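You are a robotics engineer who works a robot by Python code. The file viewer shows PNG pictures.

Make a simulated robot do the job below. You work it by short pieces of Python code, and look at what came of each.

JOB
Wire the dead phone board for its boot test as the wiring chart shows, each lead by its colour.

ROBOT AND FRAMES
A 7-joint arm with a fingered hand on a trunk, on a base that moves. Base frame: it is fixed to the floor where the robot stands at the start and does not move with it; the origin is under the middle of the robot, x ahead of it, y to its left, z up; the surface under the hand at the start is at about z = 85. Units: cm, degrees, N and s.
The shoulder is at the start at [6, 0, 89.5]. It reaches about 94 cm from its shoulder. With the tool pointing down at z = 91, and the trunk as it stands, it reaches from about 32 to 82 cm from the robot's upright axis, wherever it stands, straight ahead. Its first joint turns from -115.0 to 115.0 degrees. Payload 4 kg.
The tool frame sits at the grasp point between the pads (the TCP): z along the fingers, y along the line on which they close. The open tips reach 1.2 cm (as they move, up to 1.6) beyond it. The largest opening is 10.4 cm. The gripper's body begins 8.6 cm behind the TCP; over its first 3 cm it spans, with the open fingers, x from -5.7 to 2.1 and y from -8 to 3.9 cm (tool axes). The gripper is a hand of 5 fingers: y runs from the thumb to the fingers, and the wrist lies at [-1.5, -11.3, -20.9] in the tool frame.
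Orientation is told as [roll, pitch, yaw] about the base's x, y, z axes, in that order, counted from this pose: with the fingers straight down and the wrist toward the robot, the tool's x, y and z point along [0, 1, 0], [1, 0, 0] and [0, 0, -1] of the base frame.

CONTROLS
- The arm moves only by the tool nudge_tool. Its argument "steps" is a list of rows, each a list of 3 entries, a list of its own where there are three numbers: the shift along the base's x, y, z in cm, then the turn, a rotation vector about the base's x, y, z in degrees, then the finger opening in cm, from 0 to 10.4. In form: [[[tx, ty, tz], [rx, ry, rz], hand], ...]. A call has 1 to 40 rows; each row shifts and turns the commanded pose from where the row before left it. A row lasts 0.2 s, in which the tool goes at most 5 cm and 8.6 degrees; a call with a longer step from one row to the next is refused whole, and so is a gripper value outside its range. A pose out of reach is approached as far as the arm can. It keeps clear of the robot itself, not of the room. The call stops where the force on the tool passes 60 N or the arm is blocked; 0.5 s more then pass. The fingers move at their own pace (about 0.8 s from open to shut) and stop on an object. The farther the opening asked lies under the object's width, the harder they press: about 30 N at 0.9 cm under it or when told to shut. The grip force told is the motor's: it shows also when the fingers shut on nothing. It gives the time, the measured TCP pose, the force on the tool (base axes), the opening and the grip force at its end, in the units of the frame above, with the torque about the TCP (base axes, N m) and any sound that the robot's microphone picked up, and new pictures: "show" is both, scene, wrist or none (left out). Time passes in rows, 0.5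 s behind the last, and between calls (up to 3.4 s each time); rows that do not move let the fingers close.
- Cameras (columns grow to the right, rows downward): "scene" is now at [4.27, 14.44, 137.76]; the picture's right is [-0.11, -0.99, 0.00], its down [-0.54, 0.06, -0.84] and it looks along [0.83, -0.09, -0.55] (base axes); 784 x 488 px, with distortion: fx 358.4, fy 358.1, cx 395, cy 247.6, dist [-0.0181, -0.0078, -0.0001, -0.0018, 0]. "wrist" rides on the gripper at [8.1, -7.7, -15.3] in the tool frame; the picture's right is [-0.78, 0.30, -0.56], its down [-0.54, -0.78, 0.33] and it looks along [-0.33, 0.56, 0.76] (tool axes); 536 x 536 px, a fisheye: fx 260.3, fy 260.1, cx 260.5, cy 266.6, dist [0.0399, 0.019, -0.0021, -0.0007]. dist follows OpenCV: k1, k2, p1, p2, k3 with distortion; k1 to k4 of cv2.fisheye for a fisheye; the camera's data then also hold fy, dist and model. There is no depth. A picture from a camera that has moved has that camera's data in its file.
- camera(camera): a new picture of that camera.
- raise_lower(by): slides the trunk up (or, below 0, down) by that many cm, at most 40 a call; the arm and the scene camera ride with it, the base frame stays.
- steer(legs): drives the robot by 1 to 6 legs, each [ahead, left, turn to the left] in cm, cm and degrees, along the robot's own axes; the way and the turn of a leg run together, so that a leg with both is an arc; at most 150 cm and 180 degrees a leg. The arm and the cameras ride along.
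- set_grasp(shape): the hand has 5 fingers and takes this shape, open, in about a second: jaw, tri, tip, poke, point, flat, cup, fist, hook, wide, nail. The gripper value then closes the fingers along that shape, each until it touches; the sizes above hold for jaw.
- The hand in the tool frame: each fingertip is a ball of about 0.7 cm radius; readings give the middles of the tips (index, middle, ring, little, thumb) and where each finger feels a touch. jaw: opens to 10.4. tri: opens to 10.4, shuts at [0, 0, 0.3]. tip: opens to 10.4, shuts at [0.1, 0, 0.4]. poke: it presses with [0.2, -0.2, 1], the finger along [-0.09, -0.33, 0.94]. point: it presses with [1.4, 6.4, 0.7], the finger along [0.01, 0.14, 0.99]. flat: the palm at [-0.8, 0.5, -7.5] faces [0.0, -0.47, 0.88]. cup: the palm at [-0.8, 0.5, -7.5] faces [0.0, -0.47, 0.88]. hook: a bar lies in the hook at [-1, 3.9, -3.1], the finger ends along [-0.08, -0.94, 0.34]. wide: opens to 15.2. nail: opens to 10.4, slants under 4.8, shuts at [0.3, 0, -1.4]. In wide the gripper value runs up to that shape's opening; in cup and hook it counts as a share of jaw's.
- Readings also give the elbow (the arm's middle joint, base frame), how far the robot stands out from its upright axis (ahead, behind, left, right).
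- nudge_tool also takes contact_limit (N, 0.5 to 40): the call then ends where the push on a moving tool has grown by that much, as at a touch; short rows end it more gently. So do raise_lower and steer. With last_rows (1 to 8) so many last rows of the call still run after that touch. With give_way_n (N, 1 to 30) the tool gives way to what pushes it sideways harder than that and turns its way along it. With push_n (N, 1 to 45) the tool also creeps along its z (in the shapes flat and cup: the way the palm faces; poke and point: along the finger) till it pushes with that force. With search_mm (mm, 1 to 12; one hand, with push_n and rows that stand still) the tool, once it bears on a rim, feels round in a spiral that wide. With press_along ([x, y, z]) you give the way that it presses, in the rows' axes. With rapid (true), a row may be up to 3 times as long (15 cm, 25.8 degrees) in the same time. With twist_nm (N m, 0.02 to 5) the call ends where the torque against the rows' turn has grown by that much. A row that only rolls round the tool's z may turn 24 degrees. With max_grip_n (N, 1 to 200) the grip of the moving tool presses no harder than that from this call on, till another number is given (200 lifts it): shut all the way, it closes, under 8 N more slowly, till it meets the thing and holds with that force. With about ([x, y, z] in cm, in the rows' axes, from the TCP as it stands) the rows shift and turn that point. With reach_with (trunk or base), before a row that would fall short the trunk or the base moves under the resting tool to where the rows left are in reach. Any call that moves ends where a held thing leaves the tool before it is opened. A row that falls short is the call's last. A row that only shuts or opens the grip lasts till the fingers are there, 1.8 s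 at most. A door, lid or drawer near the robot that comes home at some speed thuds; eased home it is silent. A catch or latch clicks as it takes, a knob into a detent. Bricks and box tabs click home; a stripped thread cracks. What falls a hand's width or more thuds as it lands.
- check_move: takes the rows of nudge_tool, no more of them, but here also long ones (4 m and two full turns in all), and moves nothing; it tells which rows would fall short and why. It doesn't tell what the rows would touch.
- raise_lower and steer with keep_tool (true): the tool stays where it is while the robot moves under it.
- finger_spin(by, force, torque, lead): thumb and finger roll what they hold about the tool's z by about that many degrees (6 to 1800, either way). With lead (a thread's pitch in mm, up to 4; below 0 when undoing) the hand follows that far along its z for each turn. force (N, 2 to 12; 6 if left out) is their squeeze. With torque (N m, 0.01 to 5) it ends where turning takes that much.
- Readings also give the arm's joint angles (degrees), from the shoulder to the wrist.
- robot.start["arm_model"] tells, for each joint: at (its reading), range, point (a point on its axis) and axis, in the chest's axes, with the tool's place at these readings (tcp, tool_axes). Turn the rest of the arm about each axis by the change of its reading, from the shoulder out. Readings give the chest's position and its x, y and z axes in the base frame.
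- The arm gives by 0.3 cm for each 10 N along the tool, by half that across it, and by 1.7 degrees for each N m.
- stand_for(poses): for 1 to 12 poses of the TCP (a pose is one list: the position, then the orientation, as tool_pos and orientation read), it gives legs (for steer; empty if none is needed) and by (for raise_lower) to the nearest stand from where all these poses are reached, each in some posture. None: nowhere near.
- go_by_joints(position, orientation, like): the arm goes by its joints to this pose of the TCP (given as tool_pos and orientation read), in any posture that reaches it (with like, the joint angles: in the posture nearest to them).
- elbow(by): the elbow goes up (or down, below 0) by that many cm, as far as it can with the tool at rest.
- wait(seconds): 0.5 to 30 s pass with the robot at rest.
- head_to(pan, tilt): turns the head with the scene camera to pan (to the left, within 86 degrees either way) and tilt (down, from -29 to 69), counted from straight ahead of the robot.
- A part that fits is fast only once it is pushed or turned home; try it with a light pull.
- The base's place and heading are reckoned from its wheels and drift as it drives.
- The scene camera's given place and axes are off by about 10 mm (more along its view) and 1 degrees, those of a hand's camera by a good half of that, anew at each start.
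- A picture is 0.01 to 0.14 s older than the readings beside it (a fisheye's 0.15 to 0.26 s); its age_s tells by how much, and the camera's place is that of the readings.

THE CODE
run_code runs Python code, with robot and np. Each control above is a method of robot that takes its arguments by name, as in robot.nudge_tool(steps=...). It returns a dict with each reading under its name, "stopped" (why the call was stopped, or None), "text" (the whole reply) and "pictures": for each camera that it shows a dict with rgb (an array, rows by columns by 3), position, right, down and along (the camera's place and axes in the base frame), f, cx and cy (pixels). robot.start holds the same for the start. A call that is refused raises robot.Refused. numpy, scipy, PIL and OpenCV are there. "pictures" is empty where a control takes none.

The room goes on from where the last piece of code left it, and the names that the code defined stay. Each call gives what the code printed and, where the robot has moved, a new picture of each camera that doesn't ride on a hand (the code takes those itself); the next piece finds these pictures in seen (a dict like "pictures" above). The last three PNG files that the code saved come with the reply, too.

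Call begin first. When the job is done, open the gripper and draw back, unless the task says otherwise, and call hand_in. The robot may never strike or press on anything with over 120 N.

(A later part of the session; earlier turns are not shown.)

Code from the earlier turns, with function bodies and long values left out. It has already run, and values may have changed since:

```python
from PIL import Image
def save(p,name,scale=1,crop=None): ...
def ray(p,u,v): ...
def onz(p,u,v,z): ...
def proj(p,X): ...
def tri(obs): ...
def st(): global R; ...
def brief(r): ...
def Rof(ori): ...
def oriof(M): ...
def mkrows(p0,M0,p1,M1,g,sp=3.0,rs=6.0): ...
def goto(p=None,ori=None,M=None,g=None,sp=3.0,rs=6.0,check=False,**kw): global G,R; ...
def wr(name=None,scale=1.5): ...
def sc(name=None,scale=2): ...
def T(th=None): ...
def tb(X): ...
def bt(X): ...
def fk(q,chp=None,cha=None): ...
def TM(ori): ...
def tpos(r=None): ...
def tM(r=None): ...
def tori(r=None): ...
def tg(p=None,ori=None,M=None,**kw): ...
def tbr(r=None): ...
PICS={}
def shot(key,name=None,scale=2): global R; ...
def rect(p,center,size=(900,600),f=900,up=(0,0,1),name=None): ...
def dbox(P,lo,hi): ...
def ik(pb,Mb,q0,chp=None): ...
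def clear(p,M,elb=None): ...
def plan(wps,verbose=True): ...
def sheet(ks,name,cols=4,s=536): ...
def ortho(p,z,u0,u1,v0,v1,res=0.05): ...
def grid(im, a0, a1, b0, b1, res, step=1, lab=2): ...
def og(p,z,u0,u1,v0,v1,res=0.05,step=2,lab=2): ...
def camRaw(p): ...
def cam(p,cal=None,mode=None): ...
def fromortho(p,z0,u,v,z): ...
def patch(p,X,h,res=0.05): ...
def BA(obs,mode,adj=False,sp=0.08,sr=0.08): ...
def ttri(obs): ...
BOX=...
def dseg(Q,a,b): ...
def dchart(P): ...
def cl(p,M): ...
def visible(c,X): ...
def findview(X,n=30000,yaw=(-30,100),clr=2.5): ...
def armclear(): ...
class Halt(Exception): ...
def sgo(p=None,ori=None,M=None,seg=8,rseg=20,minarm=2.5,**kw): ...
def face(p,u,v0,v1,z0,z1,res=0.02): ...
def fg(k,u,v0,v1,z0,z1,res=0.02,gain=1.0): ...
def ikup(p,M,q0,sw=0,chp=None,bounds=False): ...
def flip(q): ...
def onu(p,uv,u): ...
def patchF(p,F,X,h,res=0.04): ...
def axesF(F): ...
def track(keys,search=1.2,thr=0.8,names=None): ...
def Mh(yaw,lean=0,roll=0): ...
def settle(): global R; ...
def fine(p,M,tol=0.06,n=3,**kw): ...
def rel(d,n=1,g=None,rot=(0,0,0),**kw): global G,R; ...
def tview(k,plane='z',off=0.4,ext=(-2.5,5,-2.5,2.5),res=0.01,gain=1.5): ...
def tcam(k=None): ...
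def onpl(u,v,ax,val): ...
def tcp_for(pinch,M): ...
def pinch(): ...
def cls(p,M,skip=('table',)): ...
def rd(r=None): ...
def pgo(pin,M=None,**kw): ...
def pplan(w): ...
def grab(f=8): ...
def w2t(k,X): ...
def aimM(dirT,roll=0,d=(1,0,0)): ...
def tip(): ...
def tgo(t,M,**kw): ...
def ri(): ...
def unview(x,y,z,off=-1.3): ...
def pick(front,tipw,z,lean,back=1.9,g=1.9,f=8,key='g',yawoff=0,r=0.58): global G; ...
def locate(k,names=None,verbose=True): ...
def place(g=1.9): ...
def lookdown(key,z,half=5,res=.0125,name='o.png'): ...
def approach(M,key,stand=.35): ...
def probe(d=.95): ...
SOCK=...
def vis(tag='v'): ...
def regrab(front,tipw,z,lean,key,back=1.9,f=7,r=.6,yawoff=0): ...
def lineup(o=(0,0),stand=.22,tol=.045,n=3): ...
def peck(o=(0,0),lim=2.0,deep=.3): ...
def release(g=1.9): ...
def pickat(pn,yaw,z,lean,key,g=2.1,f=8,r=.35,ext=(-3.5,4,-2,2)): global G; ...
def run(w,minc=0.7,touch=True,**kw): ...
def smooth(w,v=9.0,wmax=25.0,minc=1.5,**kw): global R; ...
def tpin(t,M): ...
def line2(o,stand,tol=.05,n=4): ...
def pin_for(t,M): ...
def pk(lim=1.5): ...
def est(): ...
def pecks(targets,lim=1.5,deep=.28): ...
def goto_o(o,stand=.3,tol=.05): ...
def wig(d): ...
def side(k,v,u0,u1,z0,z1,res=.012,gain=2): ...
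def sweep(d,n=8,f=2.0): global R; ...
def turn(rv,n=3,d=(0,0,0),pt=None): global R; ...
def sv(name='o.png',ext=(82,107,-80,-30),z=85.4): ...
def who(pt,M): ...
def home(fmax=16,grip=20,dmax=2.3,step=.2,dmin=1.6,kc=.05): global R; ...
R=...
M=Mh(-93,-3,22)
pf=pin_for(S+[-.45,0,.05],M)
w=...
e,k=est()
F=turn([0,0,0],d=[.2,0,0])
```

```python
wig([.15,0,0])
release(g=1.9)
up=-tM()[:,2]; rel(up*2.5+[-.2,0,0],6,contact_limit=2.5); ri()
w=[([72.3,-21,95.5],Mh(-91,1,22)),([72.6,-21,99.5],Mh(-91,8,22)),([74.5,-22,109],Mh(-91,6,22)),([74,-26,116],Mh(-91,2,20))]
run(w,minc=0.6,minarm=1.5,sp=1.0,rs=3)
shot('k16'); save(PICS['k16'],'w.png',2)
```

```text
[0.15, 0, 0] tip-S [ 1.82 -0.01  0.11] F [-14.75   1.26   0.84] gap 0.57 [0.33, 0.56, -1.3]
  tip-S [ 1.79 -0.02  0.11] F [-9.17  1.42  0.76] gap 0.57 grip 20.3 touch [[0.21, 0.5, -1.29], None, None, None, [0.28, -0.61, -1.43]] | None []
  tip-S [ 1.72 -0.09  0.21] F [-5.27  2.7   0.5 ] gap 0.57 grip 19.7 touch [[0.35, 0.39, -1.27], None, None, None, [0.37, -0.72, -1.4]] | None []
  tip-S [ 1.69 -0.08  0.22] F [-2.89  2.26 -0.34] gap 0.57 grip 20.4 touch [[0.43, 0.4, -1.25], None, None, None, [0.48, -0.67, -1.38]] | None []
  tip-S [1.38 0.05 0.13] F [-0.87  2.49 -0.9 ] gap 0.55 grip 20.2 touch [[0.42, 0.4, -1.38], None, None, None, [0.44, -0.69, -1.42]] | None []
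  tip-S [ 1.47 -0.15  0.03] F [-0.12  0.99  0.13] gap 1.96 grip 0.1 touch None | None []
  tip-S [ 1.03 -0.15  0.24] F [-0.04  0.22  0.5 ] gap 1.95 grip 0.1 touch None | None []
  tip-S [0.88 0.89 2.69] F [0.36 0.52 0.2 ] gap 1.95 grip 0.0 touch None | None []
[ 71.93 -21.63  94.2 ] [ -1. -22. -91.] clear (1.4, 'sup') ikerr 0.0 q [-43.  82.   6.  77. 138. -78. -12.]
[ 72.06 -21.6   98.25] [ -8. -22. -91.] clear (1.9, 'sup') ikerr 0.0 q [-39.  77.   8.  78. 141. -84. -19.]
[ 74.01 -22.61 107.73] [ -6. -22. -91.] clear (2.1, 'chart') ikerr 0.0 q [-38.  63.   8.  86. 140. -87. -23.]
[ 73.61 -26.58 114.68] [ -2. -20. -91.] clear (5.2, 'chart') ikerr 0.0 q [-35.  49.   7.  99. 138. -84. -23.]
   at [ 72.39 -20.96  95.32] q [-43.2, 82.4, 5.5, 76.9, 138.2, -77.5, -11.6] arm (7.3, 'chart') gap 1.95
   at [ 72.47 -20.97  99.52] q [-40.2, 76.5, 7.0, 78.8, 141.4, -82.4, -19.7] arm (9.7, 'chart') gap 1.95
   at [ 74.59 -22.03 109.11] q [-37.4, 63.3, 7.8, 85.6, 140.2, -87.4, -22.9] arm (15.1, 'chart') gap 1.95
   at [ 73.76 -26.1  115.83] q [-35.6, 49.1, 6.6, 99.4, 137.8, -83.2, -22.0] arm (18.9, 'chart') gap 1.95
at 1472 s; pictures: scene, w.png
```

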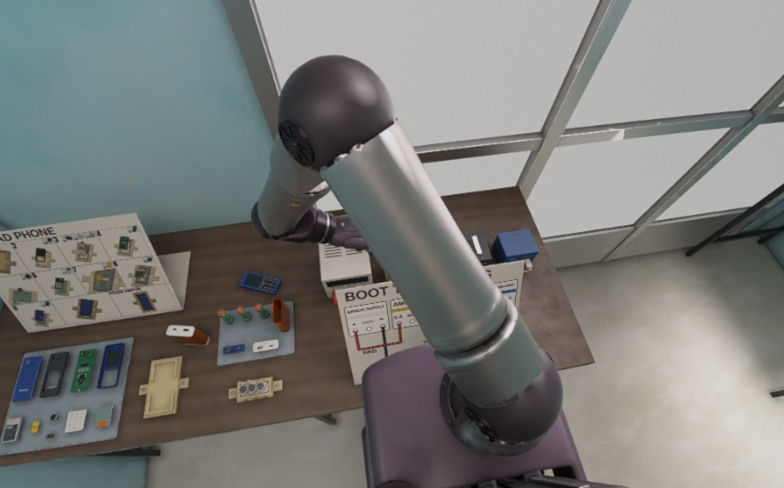

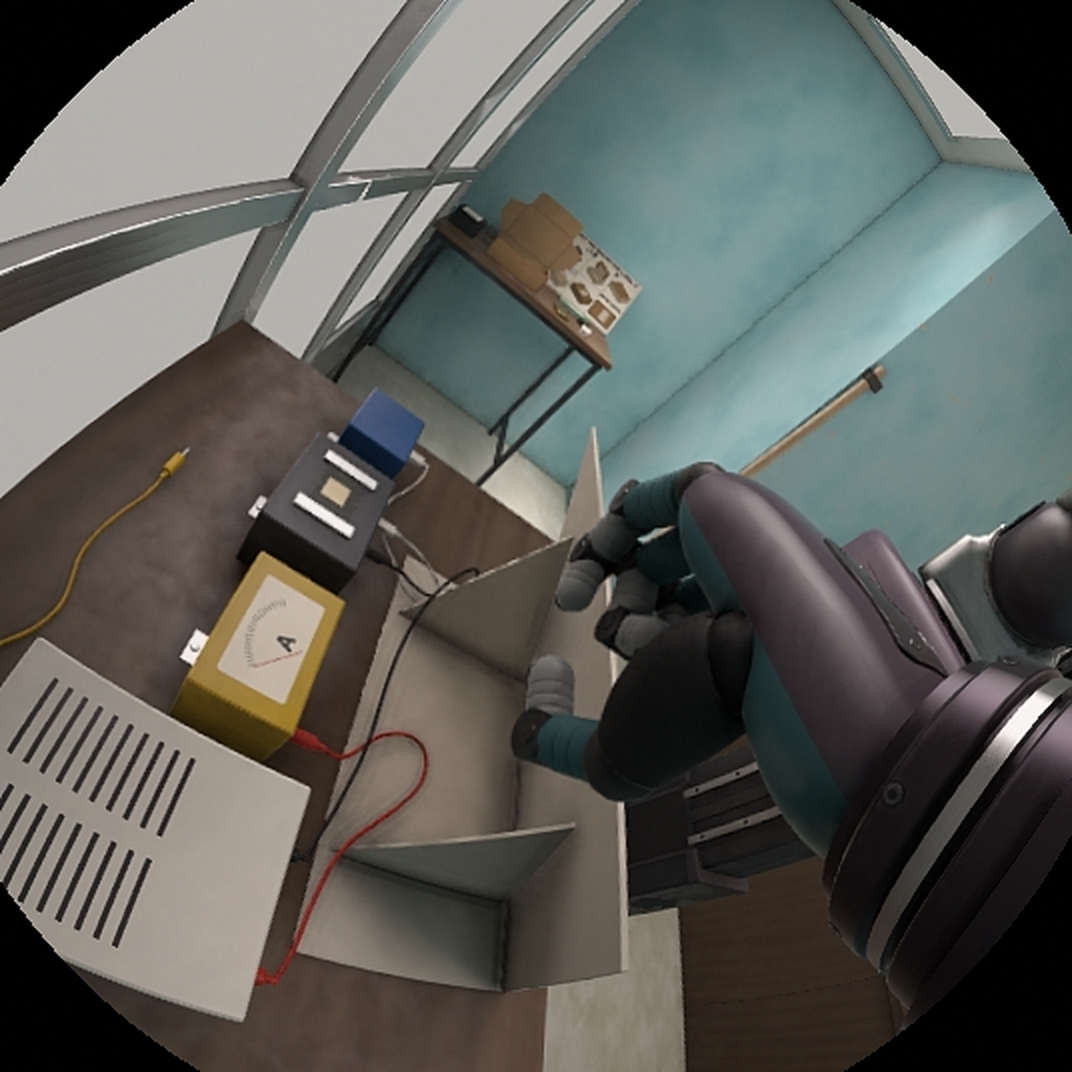

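```python
BOX['gnd']=([72.8,-52.1,88.05],[76.4,-50.9,89.25]); BOX['blk-']=([71.7,-22.7,88.5],[75.3,-21.5,89.7])
BOX['fix']=([76.4,-58.7,85],[86.3,-44.8,92.5]); BOX['board']=([77.6,-56.5,85],[85,-47,93.3])
for nm,rolls in (('BATT',(14,18,22)),('COM',(0,6,12))):
  Sx=np.array(SOCK[nm])
  for lean in (4,6,8):
    for roll in rolls:
        M=Mh(-90,lean,roll); out=[]
        for dd in (-.45,1.8):
            pt=tcp_for(Sx+[dd-3.7,0,.17],M); q,e=ikup(pt,M,np.array([-10,85,0,97,105,-55,0.])); c=clear(pt,M,tb(fk(q)[2][3])); out.append({k:round(v,1) for k,v in c.items() if v<2 and k!='table'})
        print(nm,lean,roll,q.round(0),out)
```

```text
BATT 4 14 [-10.  86.   0.  93. 105. -52.  -7.] [{'gnd': 0.4, 'chart': 0.7}, {'amm': 0.8, 'fix': 0.8, 'gnd': 0.3, 'board': 2.0}]
BATT 4 18 [-12.  87.   0.  91. 106. -56.  -7.] [{'gnd': 0.6, 'chart': 1.0}, {'amm': 0.6, 'fix': 0.8, 'gnd': 0.5, 'board': 2.0}]
BATT 4 22 [-14.  89.   0.  88. 108. -60.  -7.] [{'gnd': 0.8, 'chart': 1.2}, {'amm': 0.4, 'fix': 0.8, 'gnd': 0.7, 'board': 2.0}]
BATT 6 14 [-10.  86.   0.  92. 108. -52. -11.] [{'gnd': 0.4, 'chart': 0.9}, {'amm': 0.7, 'fix': 0.7, 'gnd': 0.3, 'board': 1.9}]
BATT 6 18 [-12.  87.   0.  89. 109. -56. -10.] [{'gnd': 0.6, 'chart': 1.1}, {'amm': 0.4, 'fix': 0.7, 'gnd': 0.5, 'board': 1.9}]
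BATT 6 22 [-13.  89.   0.  87. 110. -60. -10.] [{'gnd': 0.8, 'chart': 1.3}, {'amm': 0.2, 'fix': 0.7, 'gnd': 0.7, 'board': 1.9}]
BATT 8 14 [-10.  86.   0.  90. 110. -53. -15.] [{'gnd': 0.4, 'chart': 1.0}, {'amm': 0.6, 'fix': 0.6, 'gnd': 0.3, 'board': 1.7}]
BATT 8 18 [-12.  88.   0.  88. 111. -57. -14.] [{'gnd': 0.6, 'chart': 1.2}, {'amm': 0.3, 'fix': 0.6, 'gnd': 0.5, 'board': 1.8}]
BATT 8 22 [-13.  90.   0.  86. 112. -61. -13.] [{'gnd': 0.8, 'chart': 1.5}, {'amm': 0.1, 'fix': 0.6, 'gnd': 0.7, 'board': 1.8}]
COM 4 0 [-16.  80.   0.  96. 115. -39. -12.] [{'chart': 1.3}, {'amm': 0.6, 'fix': 1.1}]
COM 4 6 [-19.  82.   0.  93. 117. -45. -12.] [{'chart': 1.3}, {'amm': 0.3, 'fix': 1.3}]
COM 4 12 [-22.  85.   0.  90. 119. -52. -11.] [{'chart': 1.3}, {'amm': 0.1, 'fix': 1.5}]
COM 6 0 [-16.  80.   0.  95. 119. -40. -17.] [{'chart': 1.9}, {'amm': 0.4, 'fix': 1.1}]
COM 6 6 [-19.  82.   0.  92. 120. -46. -16.] [{'chart': 1.9}, {'amm': 0.2, 'fix': 1.2}]
COM 6 12 [-21.  85.   0.  89. 121. -52. -15.] [{'chart': 1.8}, {'amm': -0.1, 'fix': 1.4}]
COM 8 0 [-16.  80.   0.  94. 122. -41. -21.] [{}, {'amm': 0.2, 'fix': 1.0}]
COM 8 6 [-18.  83.   0.  91. 123. -47. -20.] [{}, {'amm': -0.0, 'fix': 1.2}]
COM 8 12 [-21.  85.   0.  88. 124. -53. -18.] [{'amm': 1.9}, {'amm': -0.3, 'fix': 1.4}]
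at 1472 s; pictures: none, as the robot has not moved
```

```python
G=2.05
w=[([82,-38,114],Mh(-65,2,20)),([92,-47,106],Mh(-25,0,16)),([96,-49,96],Mh(-8,0,8)),([96,-49,90.3],Mh(-3,0,2))]
run(w,minc=1.5,touch=False,sp=1.8)
lookdown('y1',85.6); pplan([([96.8,-49.5,85.8],Mh(-3,0,1))])
```

```text
[ 81.9  -38.69 112.68] [ -2. -20. -65.] clear (8.2, 'chart') ikerr 0.0 q [-26.  47.  -3. 112. 104. -57. -27.]
[ 92.31 -47.51 104.63] [  0. -16. -25.] clear (10.6, 'chart') ikerr 0.0 q [  2.  59.  -4. 108.  22. -39.  -2.]
[ 96.25 -49.37  94.58] [-0. -8. -8.] clear (6.3, 'fix') ikerr 0.0 q [ 16.  74.   3.  87.  -8. -26.  -1.]
[ 96.13 -49.34  88.85] [ 0. -2. -3.] clear (4.2, 'table') ikerr 0.0 q [ 20.  83.   7.  77. -17. -17.  -1.]
   at [ 82.27 -37.93 114.15] q [-26.2, 46.2, -3.6, 112.2, 104.8, -56.7, -28.5] arm (17.3, 'chart') gap 1.95
   at [ 92.03 -47.28 105.95] q [-0.8, 58.4, -8.2, 108.1, 19.2, -37.6, 2.9] arm (12.3, 'chart') gap 1.95
   at [ 96.07 -48.98  95.91] q [13.3, 73.6, -0.5, 87.7, -9.9, -26.7, 4.9] arm (11.5, 'chart') gap 1.95
   at [ 96.07 -49.04  90.55] q [18.1, 81.2, 4.5, 77.9, -20.7, -17.6, 5.4] arm (11.6, 'chart') gap 1.95
  loc y1 1 adj [ 0.04  0.01 -0.02] [ 0.01 -0.01  0.01] res 0.01
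[ 96.91 -49.84  84.35] [ 0. -1. -3.] clear (-0.3, 'table') ikerr 0.0 q [ 18.  89.   5.  69. -22. -16.   5.]
at 1482 s; pictures: scene, o.png
```

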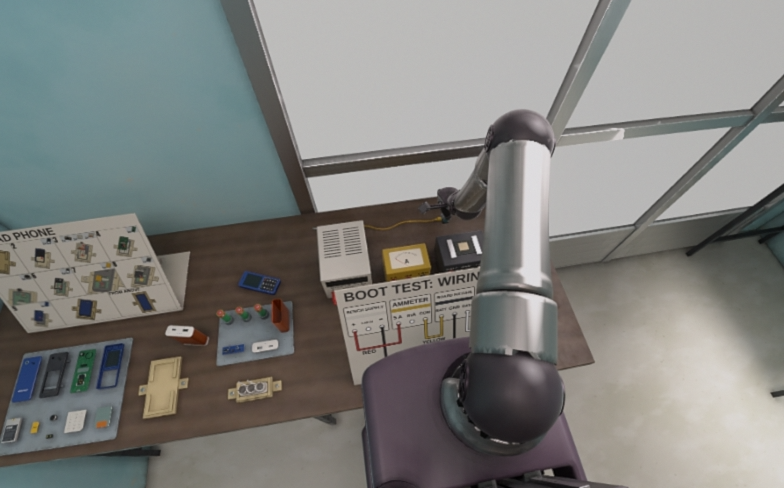

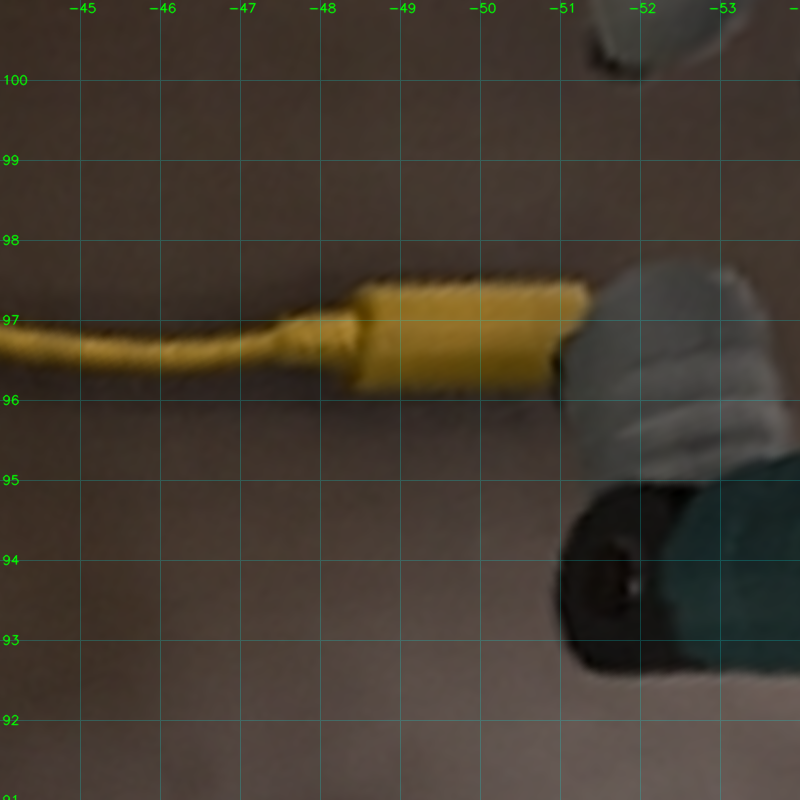

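```python
pickat([96.8,-49.5],-1,85.0,0,'y2',g=2.05,f=7,r=.6,ext=(-3.5,4,-2,2))
assert R['finger_gap']>.45
w=[([97,-58,92],Mh(-5,0,8)),([97,-70,97],Mh(-12,0,14)),([94,-82,100],Mh(-20,0,20))]
run(w,minc=1.5,touch=False,sp=1.3); sv()
```

```text
{}
  pinch [ 96.77 -49.55  86.58] F [ 0.2   0.42 -0.16] gap 1.95 grip 0.1 tips [0.3, 1.71, -1.35] [0.29, -1.83, -1.51] touch None | None 
  pinch [ 96.67 -49.44  85.73] F [ 0.04 -0.95  1.3 ] gap 2.11 grip 0.0 tips [0.3, 1.71, -1.35] [0.3, -1.81, -1.49] touch [[0.58, 1.32, -0.64], None, None, None, None] | stopped in row 9: the force on the tool changed by as much as was asked; the commanded pose now lies on the row's line, as far along as the tool got 
  pinch [ 96.87 -49.45  85.71] F [ 0.62 -0.1   3.76] gap 0.9 grip 5.0 tips [0.39, 0.96, -1.52] [0.25, -1.28, -1.58] touch [[0.55, 0.85, -1.11], None, None, None, [0.31, -0.79, -1.32]] | None 
  pinch [ 96.87 -49.4   85.72] F [ 0.84 -0.16  4.06] gap 0.85 grip 6.6 tips [0.39, 0.96, -1.52] [0.25, -1.28, -1.58] touch [[0.52, 0.79, -1.15], None, None, None, [0.23, -0.69, -1.43]] | None 
  pinch [ 96.54 -49.39  87.26] F [-0.03 -0.27  0.09] gap 0.63 grip 7.2 tips [0.41, 0.94, -1.43] [0.29, -1.27, -1.54] touch [[0.37, 0.43, -1.28], None, None, None, [0.31, -0.71, -1.41]] | None 
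[ 97.27 -58.35  90.58] [ 0. -8. -5.] clear (2.7, 'table') ikerr 0.0 q [ 31.  83.  10.  74. -32. -20.   6.]
[ 97.37 -70.42  95.62] [  0. -14. -12.] clear (5.4, 'win') ikerr 0.0 q [ 45.  81.  15.  69. -45. -18.  11.]
[ 94.44 -82.51  98.67] [ -0. -20. -20.] clear (6.6, 'win') ikerr 0.0 q [ 56.  83.  19.  62. -56. -19.  19.]
   at [ 97.04 -58.23  92.06] q [31.4, 82.8, 10.0, 73.4, -32.2, -19.4, 5.2] arm (10.0, 'chart') gap 0.63
   at [ 97.04 -69.68  97.1 ] q [45.0, 81.1, 16.4, 69.3, -44.3, -17.7, 10.1] arm (11.9, 'chart') gap 0.7
   at [ 94.1  -82.05  99.92] q [56.6, 83.1, 20.5, 62.2, -55.1, -18.4, 16.9] arm (15.8, 'chart') gap 0.69
at 1502 s; pictures: scene, t.png, o.png
```

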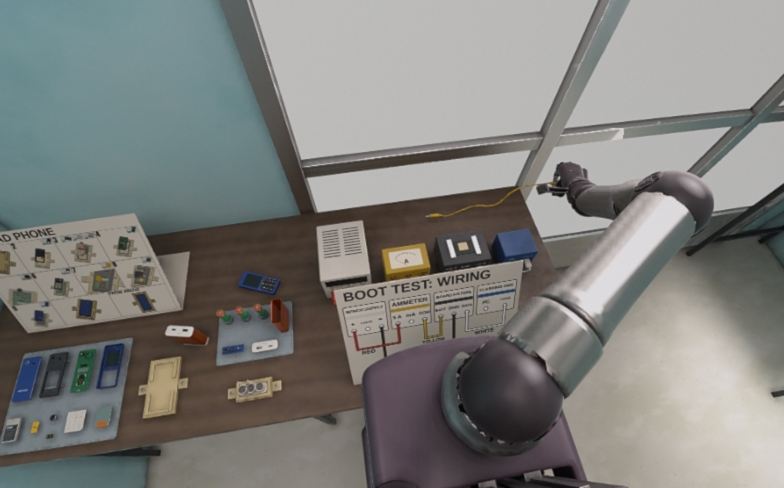

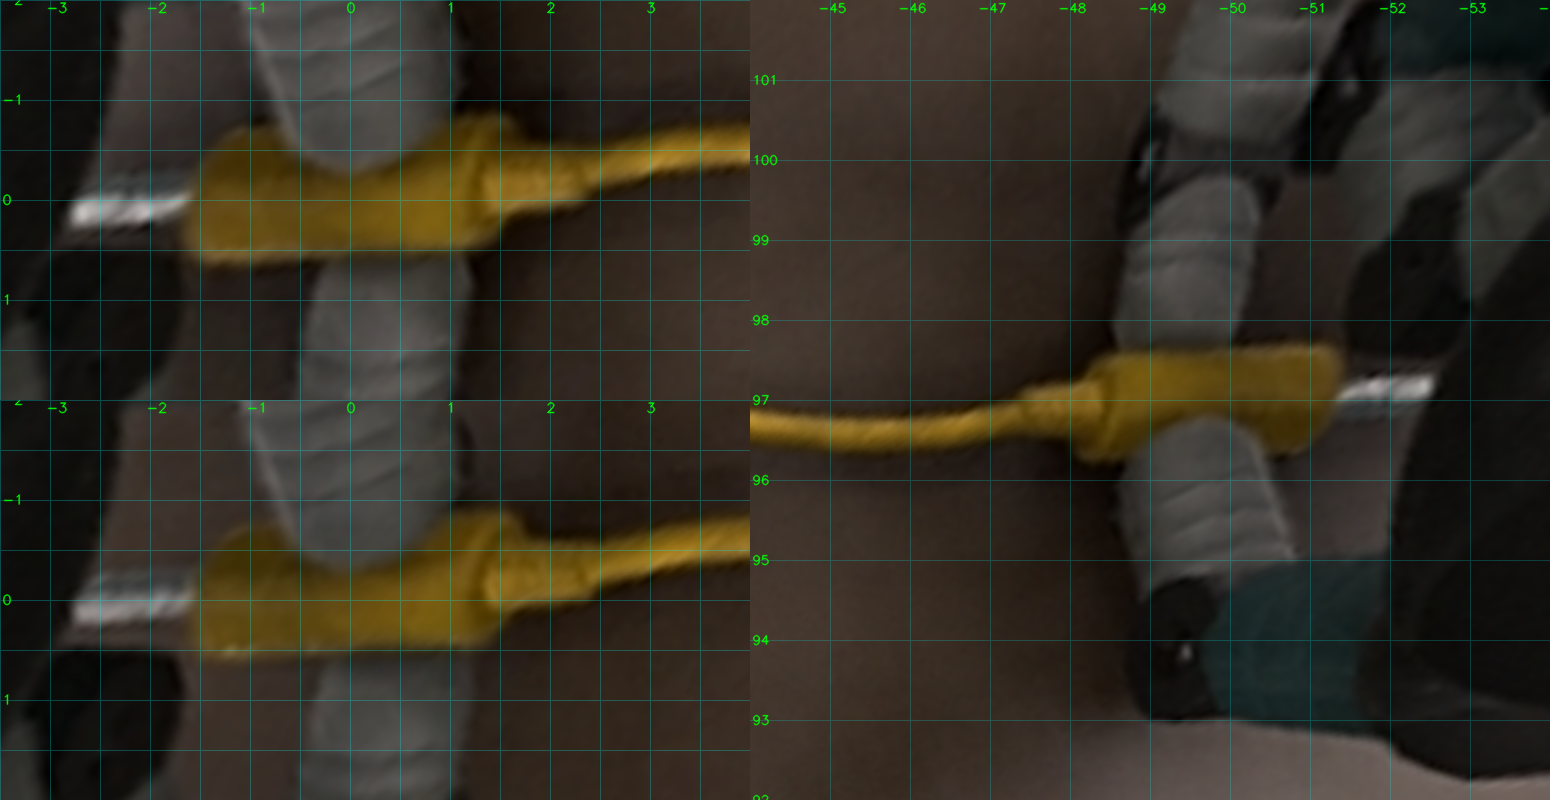

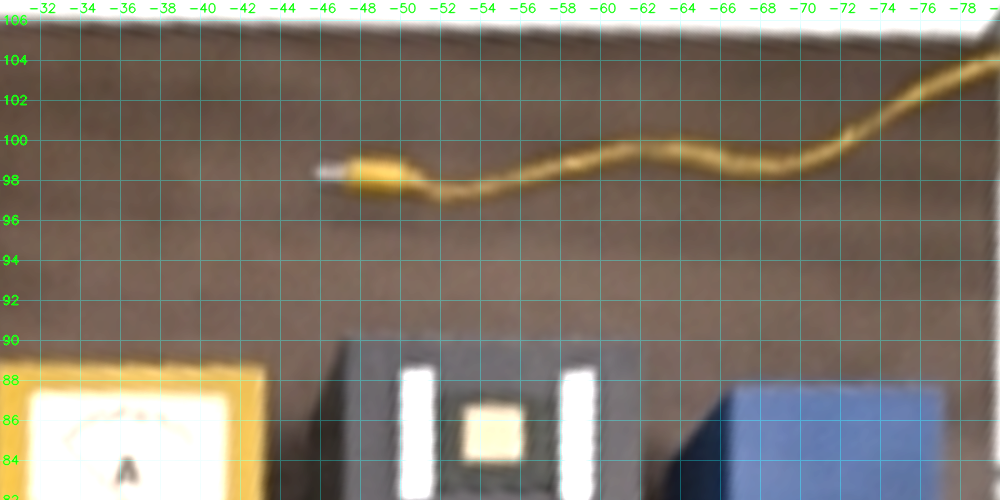

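```python
w=[([86,-93,101],Mh(-25,0,20)),([73,-88,100],Mh(-25,0,15)),([66,-79,95],Mh(-15,0,8))]
run(w,minc=1.5,touch=False,sp=1.3); sv(ext=(60,107,-80,-40)); shot('y3'); save(PICS['y3'],'w.png',2)
```

```text
[ 86.4  -93.55  99.67] [  0. -20. -25.] clear (11.2, 'win') ikerr 0.0 q [ 65.  84.  17.  55. -83. -21.  45.]
[ 73.29 -88.5   98.63] [  0. -15. -25.] clear (13.9, 'chart') ikerr 0.0 q [ 76.  74.  14.  81. -69. -27.  23.]
[ 66.21 -79.4   93.58] [  0.  -8. -15.] clear (8.4, 'chart') ikerr 0.0 q [ 78.  74.   9.  93. -72. -32.  13.]
   at [ 86.13 -92.73 100.95] q [66.7, 84.7, 20.0, 54.4, -86.7, -18.9, 45.6] arm (21.5, 'chart') gap 0.69
   at [ 72.6  -88.22 100.23] q [80.5, 75.0, 19.8, 80.7, -72.4, -23.4, 21.2] arm (22.6, 'chart') gap 0.73
   at [ 66.16 -79.18  94.82] q [82.8, 76.2, 15.1, 92.2, -74.8, -27.4, 10.5] arm (19.5, 'chart') gap 0.73
at 1511 s; pictures: scene, o.png, w.png
```

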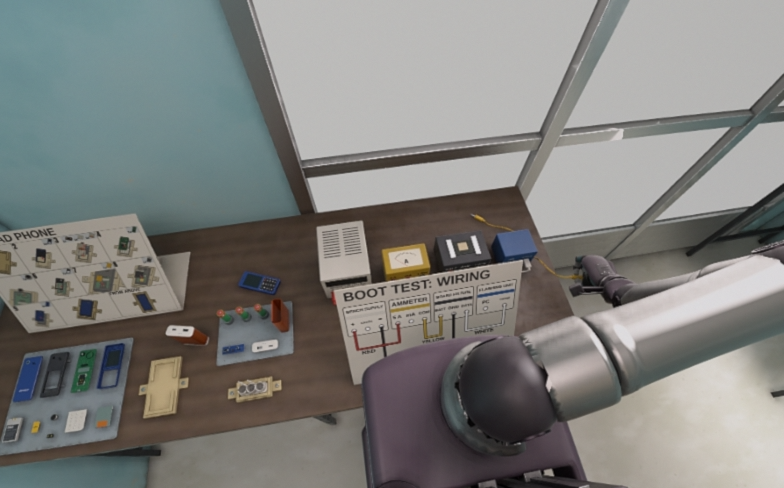

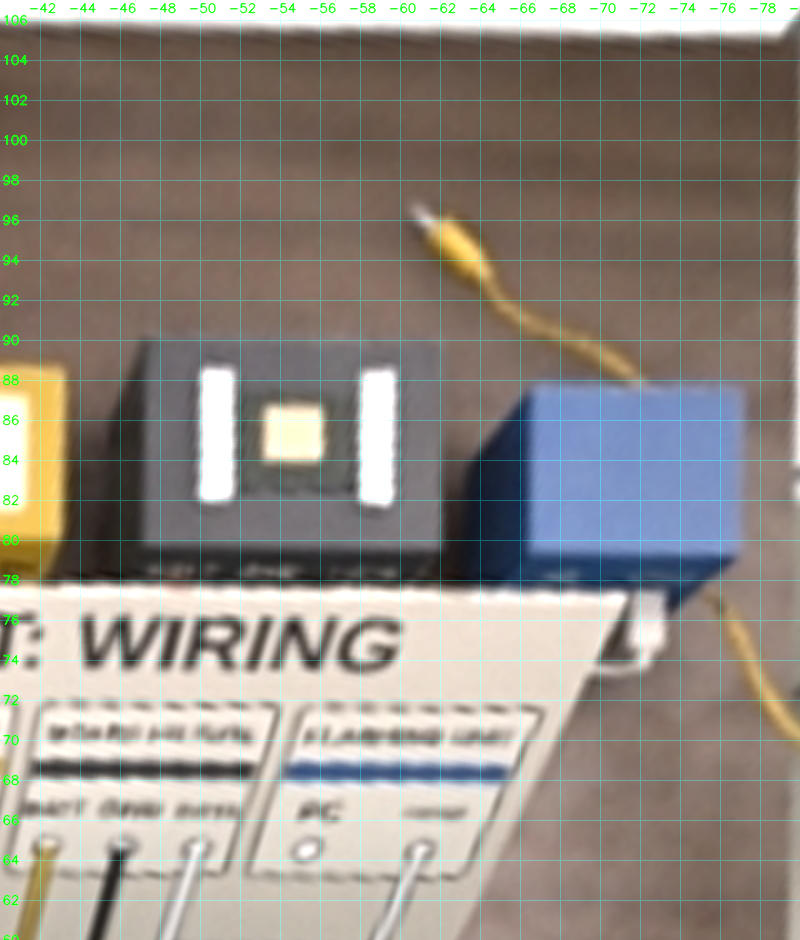

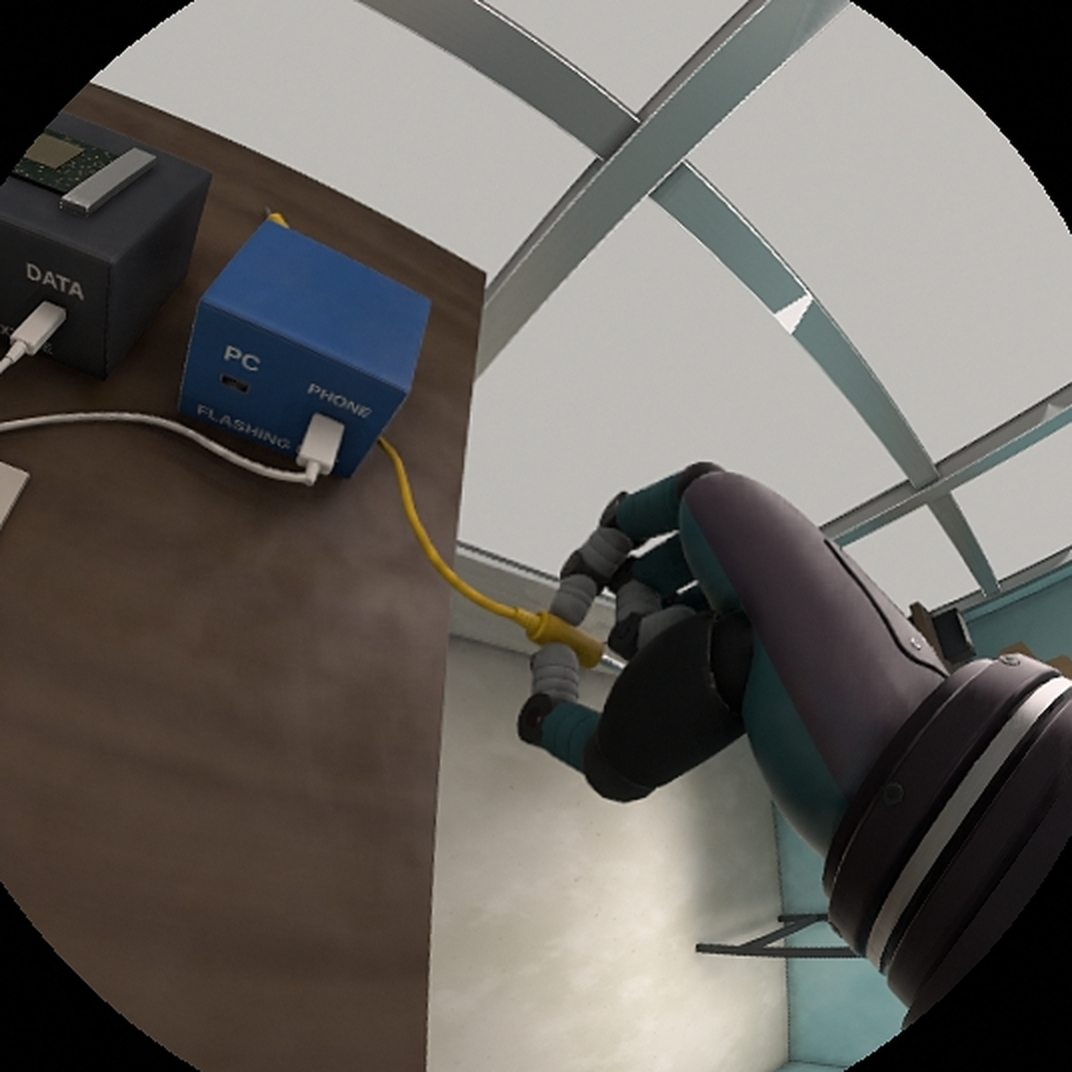

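```python
M=Mh(0,0,0)
run([([65,-75,91],Mh(-8,0,3)),([64.5,-72.5,87.3],M)],minc=1.0,sp=1.0)
place(g=2.0); rel([0,0,0],5); rel([0,0,3.5],5); settle()
shot('y4'); save(PICS['y4'],'w.png',2)
Image.fromarray(np.clip(og(cam(PICS['y4']),85.6,58,78,-80,-60,0.025,1,1)*1.3,0,255).astype(np.uint8)).save('o.png')
```

```text
[ 65.13 -75.35  89.56] [ 0. -3. -8.] clear (4.8, 'table') ikerr 0.0 q [ 80.  79.  13.  93. -78. -25.   8.]
[ 64.6  -72.83  85.85] [0. 0. 0.] clear (1.2, 'table') ikerr 0.0 q [ 77.  84.  11.  90. -85. -25.   9.]
   at [ 65.09 -74.87  91.02] q [79.6, 79.2, 12.6, 92.9, -77.5, -25.8, 8.0] arm (16.7, 'chart') gap 0.73
   at [ 64.32 -72.71  87.11] q [76.4, 84.0, 9.8, 89.0, -85.3, -26.2, 9.8] arm (15.1, 'chart') gap 0.73
  pinch [ 64.5  -72.55  85.77] F [ 0.64 -1.02  1.1 ] gap 0.62 grip 7.3 tips [0.22, 0.98, -1.25] [0.28, -1.22, -1.64] touch [[0.44, 0.64, -1.14], None, None, None, [0.23, -0.67, -1.39]] | stopped in row 12: the force on the tool changed by as much as was asked; the commanded pose now lies on the row's line, as far along as the tool got 
  pinch [ 64.5  -72.55  85.78] F [-0.14 -0.    0.22] gap 2.01 grip 0.0 tips [0.3, 1.82, -1.37] [0.34, -1.81, -1.48] touch None | None
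at 1525 s; pictures: scene, w.png, o.png
```

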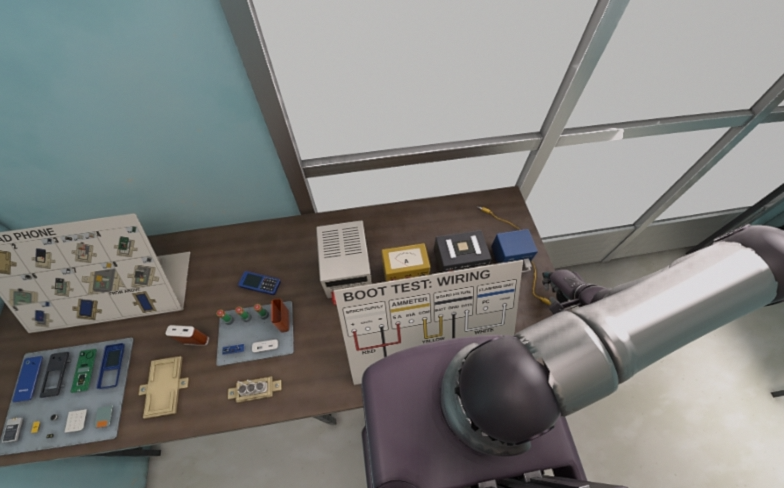

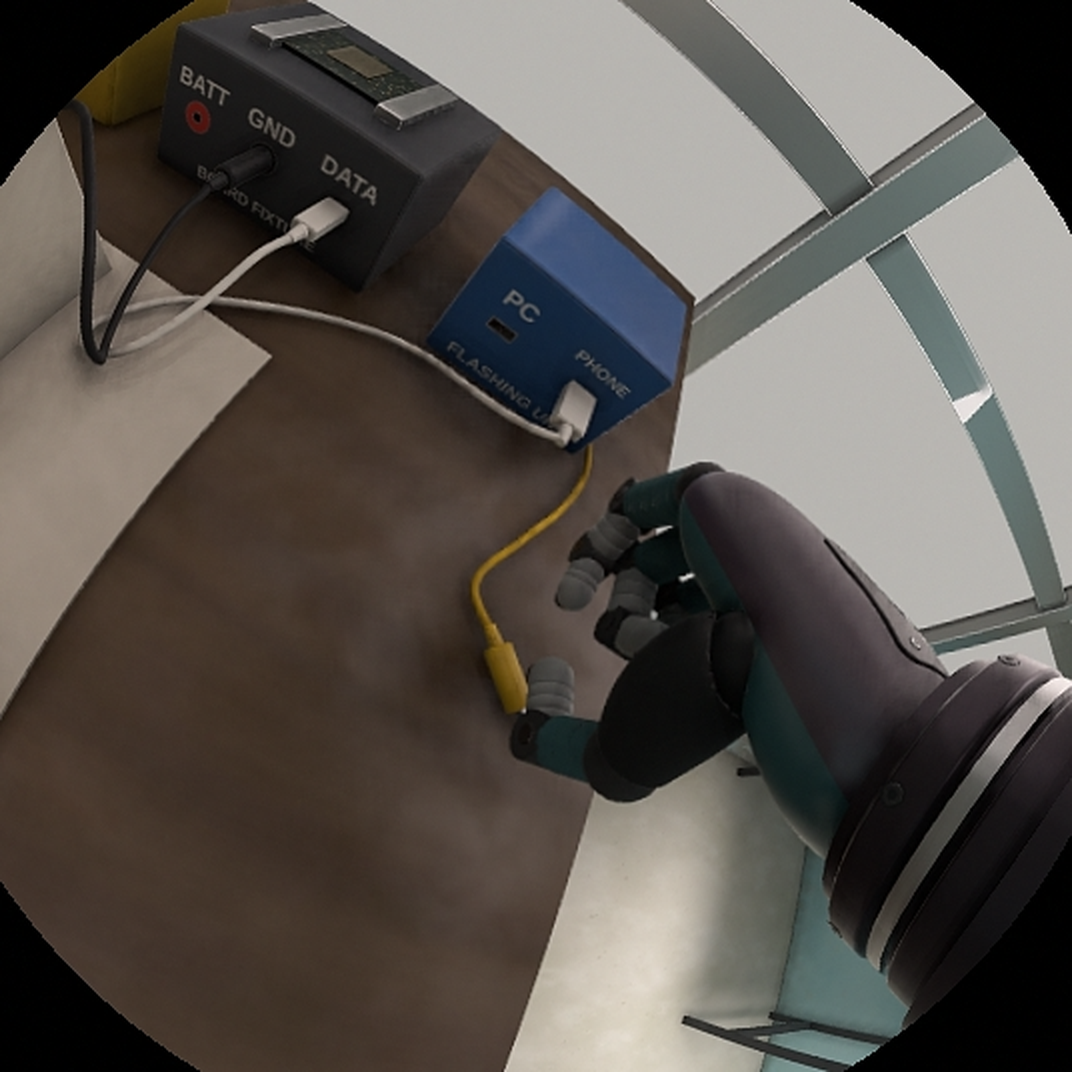

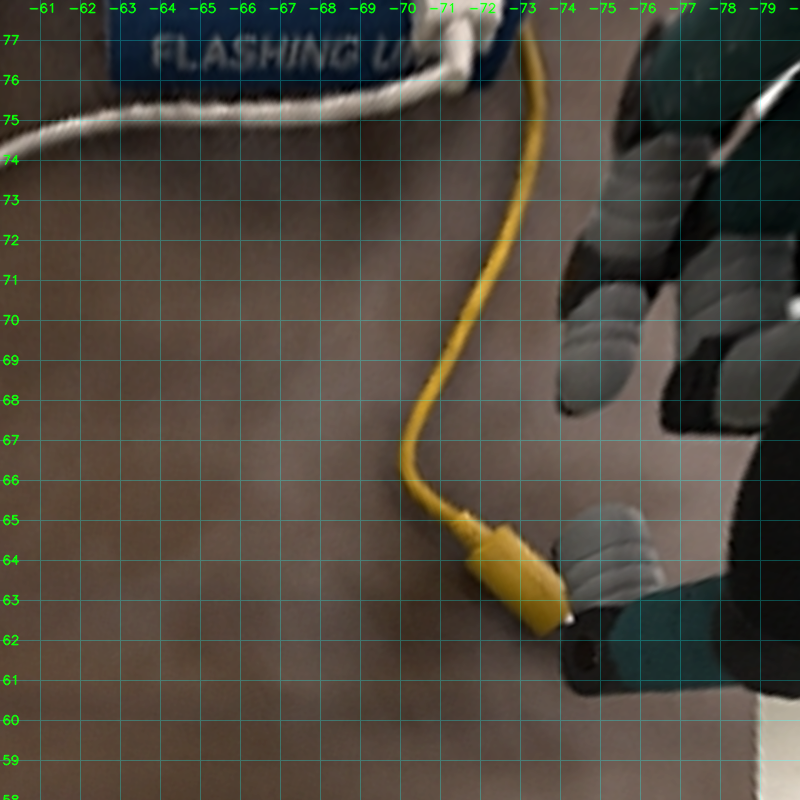

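```python
w=[([65,-74,97],Mh(-10,0,6)),([76,-72,104],Mh(-30,0,15)),([92,-66,100],Mh(-40,3,8)),([94.5,-65,91],Mh(-40,4,0))]
run(w,minc=1.5,touch=False,sp=1.6)
lookdown('y5',85.6,half=6,res=.015)
```

```text
[ 65.19 -74.37  95.57] [  0.  -6. -10.] clear (6.2, 'chart') ikerr 0.0 q [ 81.  70.  13. 102. -72. -29.   5.]
[ 76.24 -72.52 102.63] [ -0. -15. -30.] clear (1.9, 'chart') ikerr 0.0 q [ 61.  61.  12. 111. -20. -40.  -9.]
[ 91.97 -66.5   98.6 ] [ -3.  -8. -40.] clear (5.2, 'chart') ikerr 0.0 q [ 23.  69.  -1.  87.  33. -23. -21.]
[ 94.3  -65.39  89.58] [ -4.   0. -40.] clear (4.9, 'table') ikerr 0.0 q [ 14.  84. -14.  69.  49.  -7. -23.]
   at [ 64.94 -74.03  96.96] q [81.8, 70.5, 13.9, 102.1, -73.0, -27.9, 5.1] arm (18.1, 'chart') gap 2.01
   at [ 76.02 -71.81 104.1 ] q [62.6, 61.7, 13.8, 110.6, -20.0, -39.7, -10.8] arm (10.7, 'chart') gap 2.01
   at [ 91.97 -66.13 100.24] q [25.6, 68.5, 1.2, 87.8, 34.4, -24.2, -24.1] arm (12.2, 'chart') gap 2.01
   at [ 94.63 -65.11  90.96] q [15.6, 83.7, -11.7, 68.7, 54.4, -8.1, -31.5] arm (12.9, 'chart') gap 2.01
at 1539 s; pictures: scene, o.png
```

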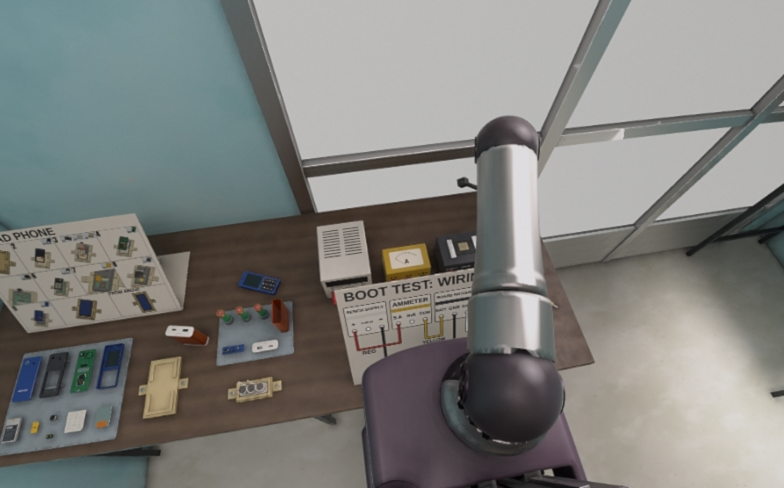

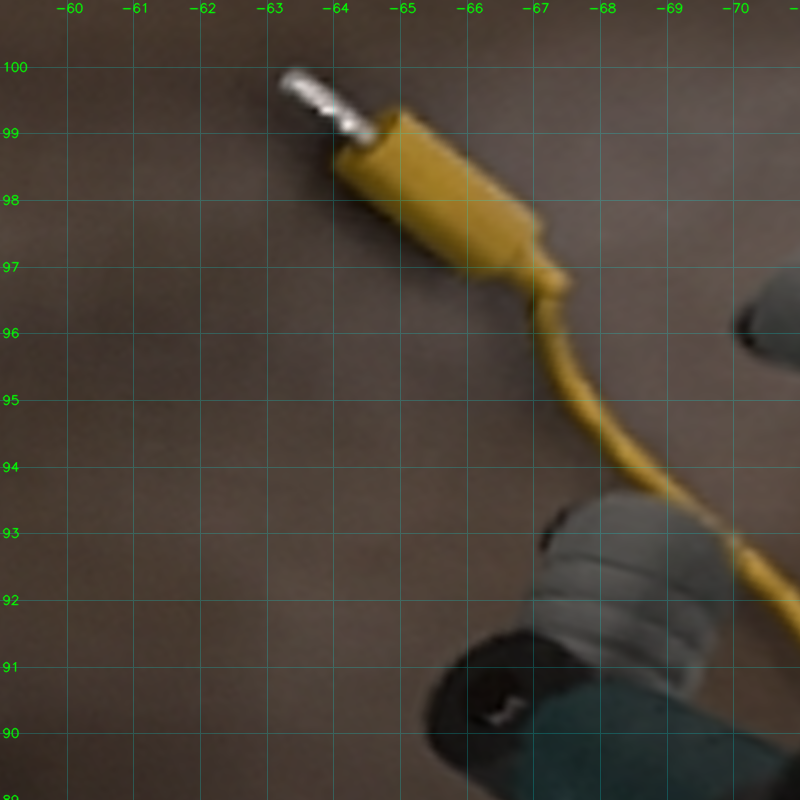

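```python
pn=np.array([97.78,-66.09]); M=Mh(-37,4,1)
res=pplan([([*pn,89],M),([*pn,85.8],M)])
print(robot.check_move(steps=mkrows(np.array(R['tool_pos']),Rof(R['orientation']),bt(tcp_for([*pn,85.7],M)),T()@M,G,1,3))['text'][:400])
```

```text
[ 97.62 -66.51  87.58] [ -4.  -1. -37.] clear (2.9, 'table') ikerr 0.0 q [ 13.  90. -18.  58.  58.  -3. -31.]
[ 97.62 -66.51  84.38] [ -4.  -1. -37.] clear (-0.3, 'table') ikerr 0.0 q [ 13.  96. -20.  53.  60.  -2. -30.]
every row is in reach
fingertips at the last pose, as now bent (base frame): [[113.9, -37.0, 85.4], [111.5, -37.1, 88.9], [110.6, -38.4, 89.9], [110.1, -39.5, 90.5], [110.5, -35.7, 85.6]]
at 1539 s; pictures: scene
```

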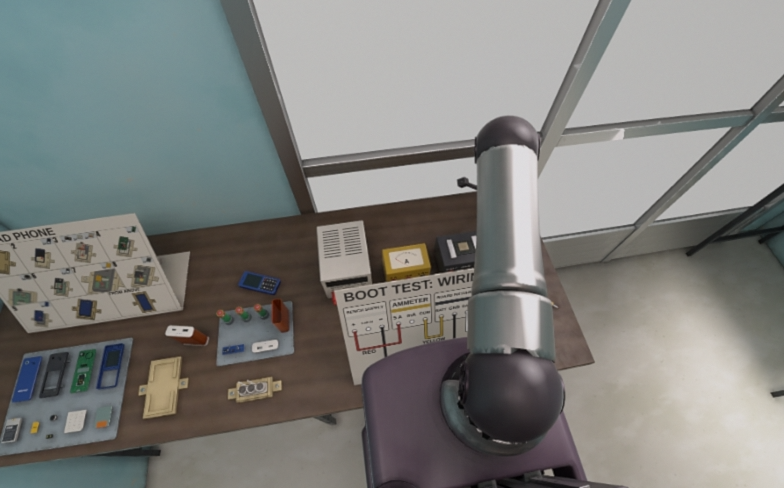

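```python
pickat(pn,-37,85.0,4,'y6',g=2.05,f=8,r=.6,ext=(-2.5,5,-2,2)); print(R['joint angles'],tori())
Image.fromarray(np.clip(np.array(Image.open('t.png'))*1.4,0,255).astype(np.uint8)).save('t.png')
```

```text
{}
  pinch [ 97.71 -66.29  86.13] F [-0.15  0.01 -0.07] gap 2.01 grip 0.1 tips [0.3, 1.82, -1.37] [0.34, -1.81, -1.48] touch None | None 
  pinch [ 97.77 -66.04  85.72] F [0.59 0.25 1.4 ] gap 2.07 grip 0.0 tips [0.31, 1.74, -1.38] [0.34, -1.81, -1.48] touch [[0.53, 1.26, -0.68], None, None, None, None] | stopped in row 6: the force on the tool changed by as much as was asked; the commanded pose now lies on the row's line, as far along as the tool got 
  pinch [ 97.71 -66.12  85.64] F [ 0.67 -0.78  3.41] gap 0.91 grip 5.0 tips [0.43, 1.04, -1.49] [0.25, -1.34, -1.62] touch [[0.55, 0.88, -1.14], None, None, None, [0.27, -0.71, -1.4]] | None 
  pinch [ 97.74 -66.05  85.82] F [ 0.33 -0.33  3.93] gap 0.84 grip 8.3 tips [0.43, 1.04, -1.49] [0.33, -1.19, -1.57] touch [[0.47, 0.85, -1.0], None, None, None, [0.36, -0.64, -1.36]] | None 
  pinch [ 97.72 -66.09  87.24] F [ 0.28 -0.21  0.15] gap 0.78 grip 7.9 tips [0.42, 0.93, -1.41] [0.32, -1.22, -1.51] touch [[0.3, 0.6, -1.38], None, None, None, [0.29, -0.76, -1.39]] | None 
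[13.2, 93.4, -19.5, 54.9, 58.9, -1.0, -30.8] [ -3.9  -0.1 -36.7]
at 1552 s; pictures: scene, t.png
```

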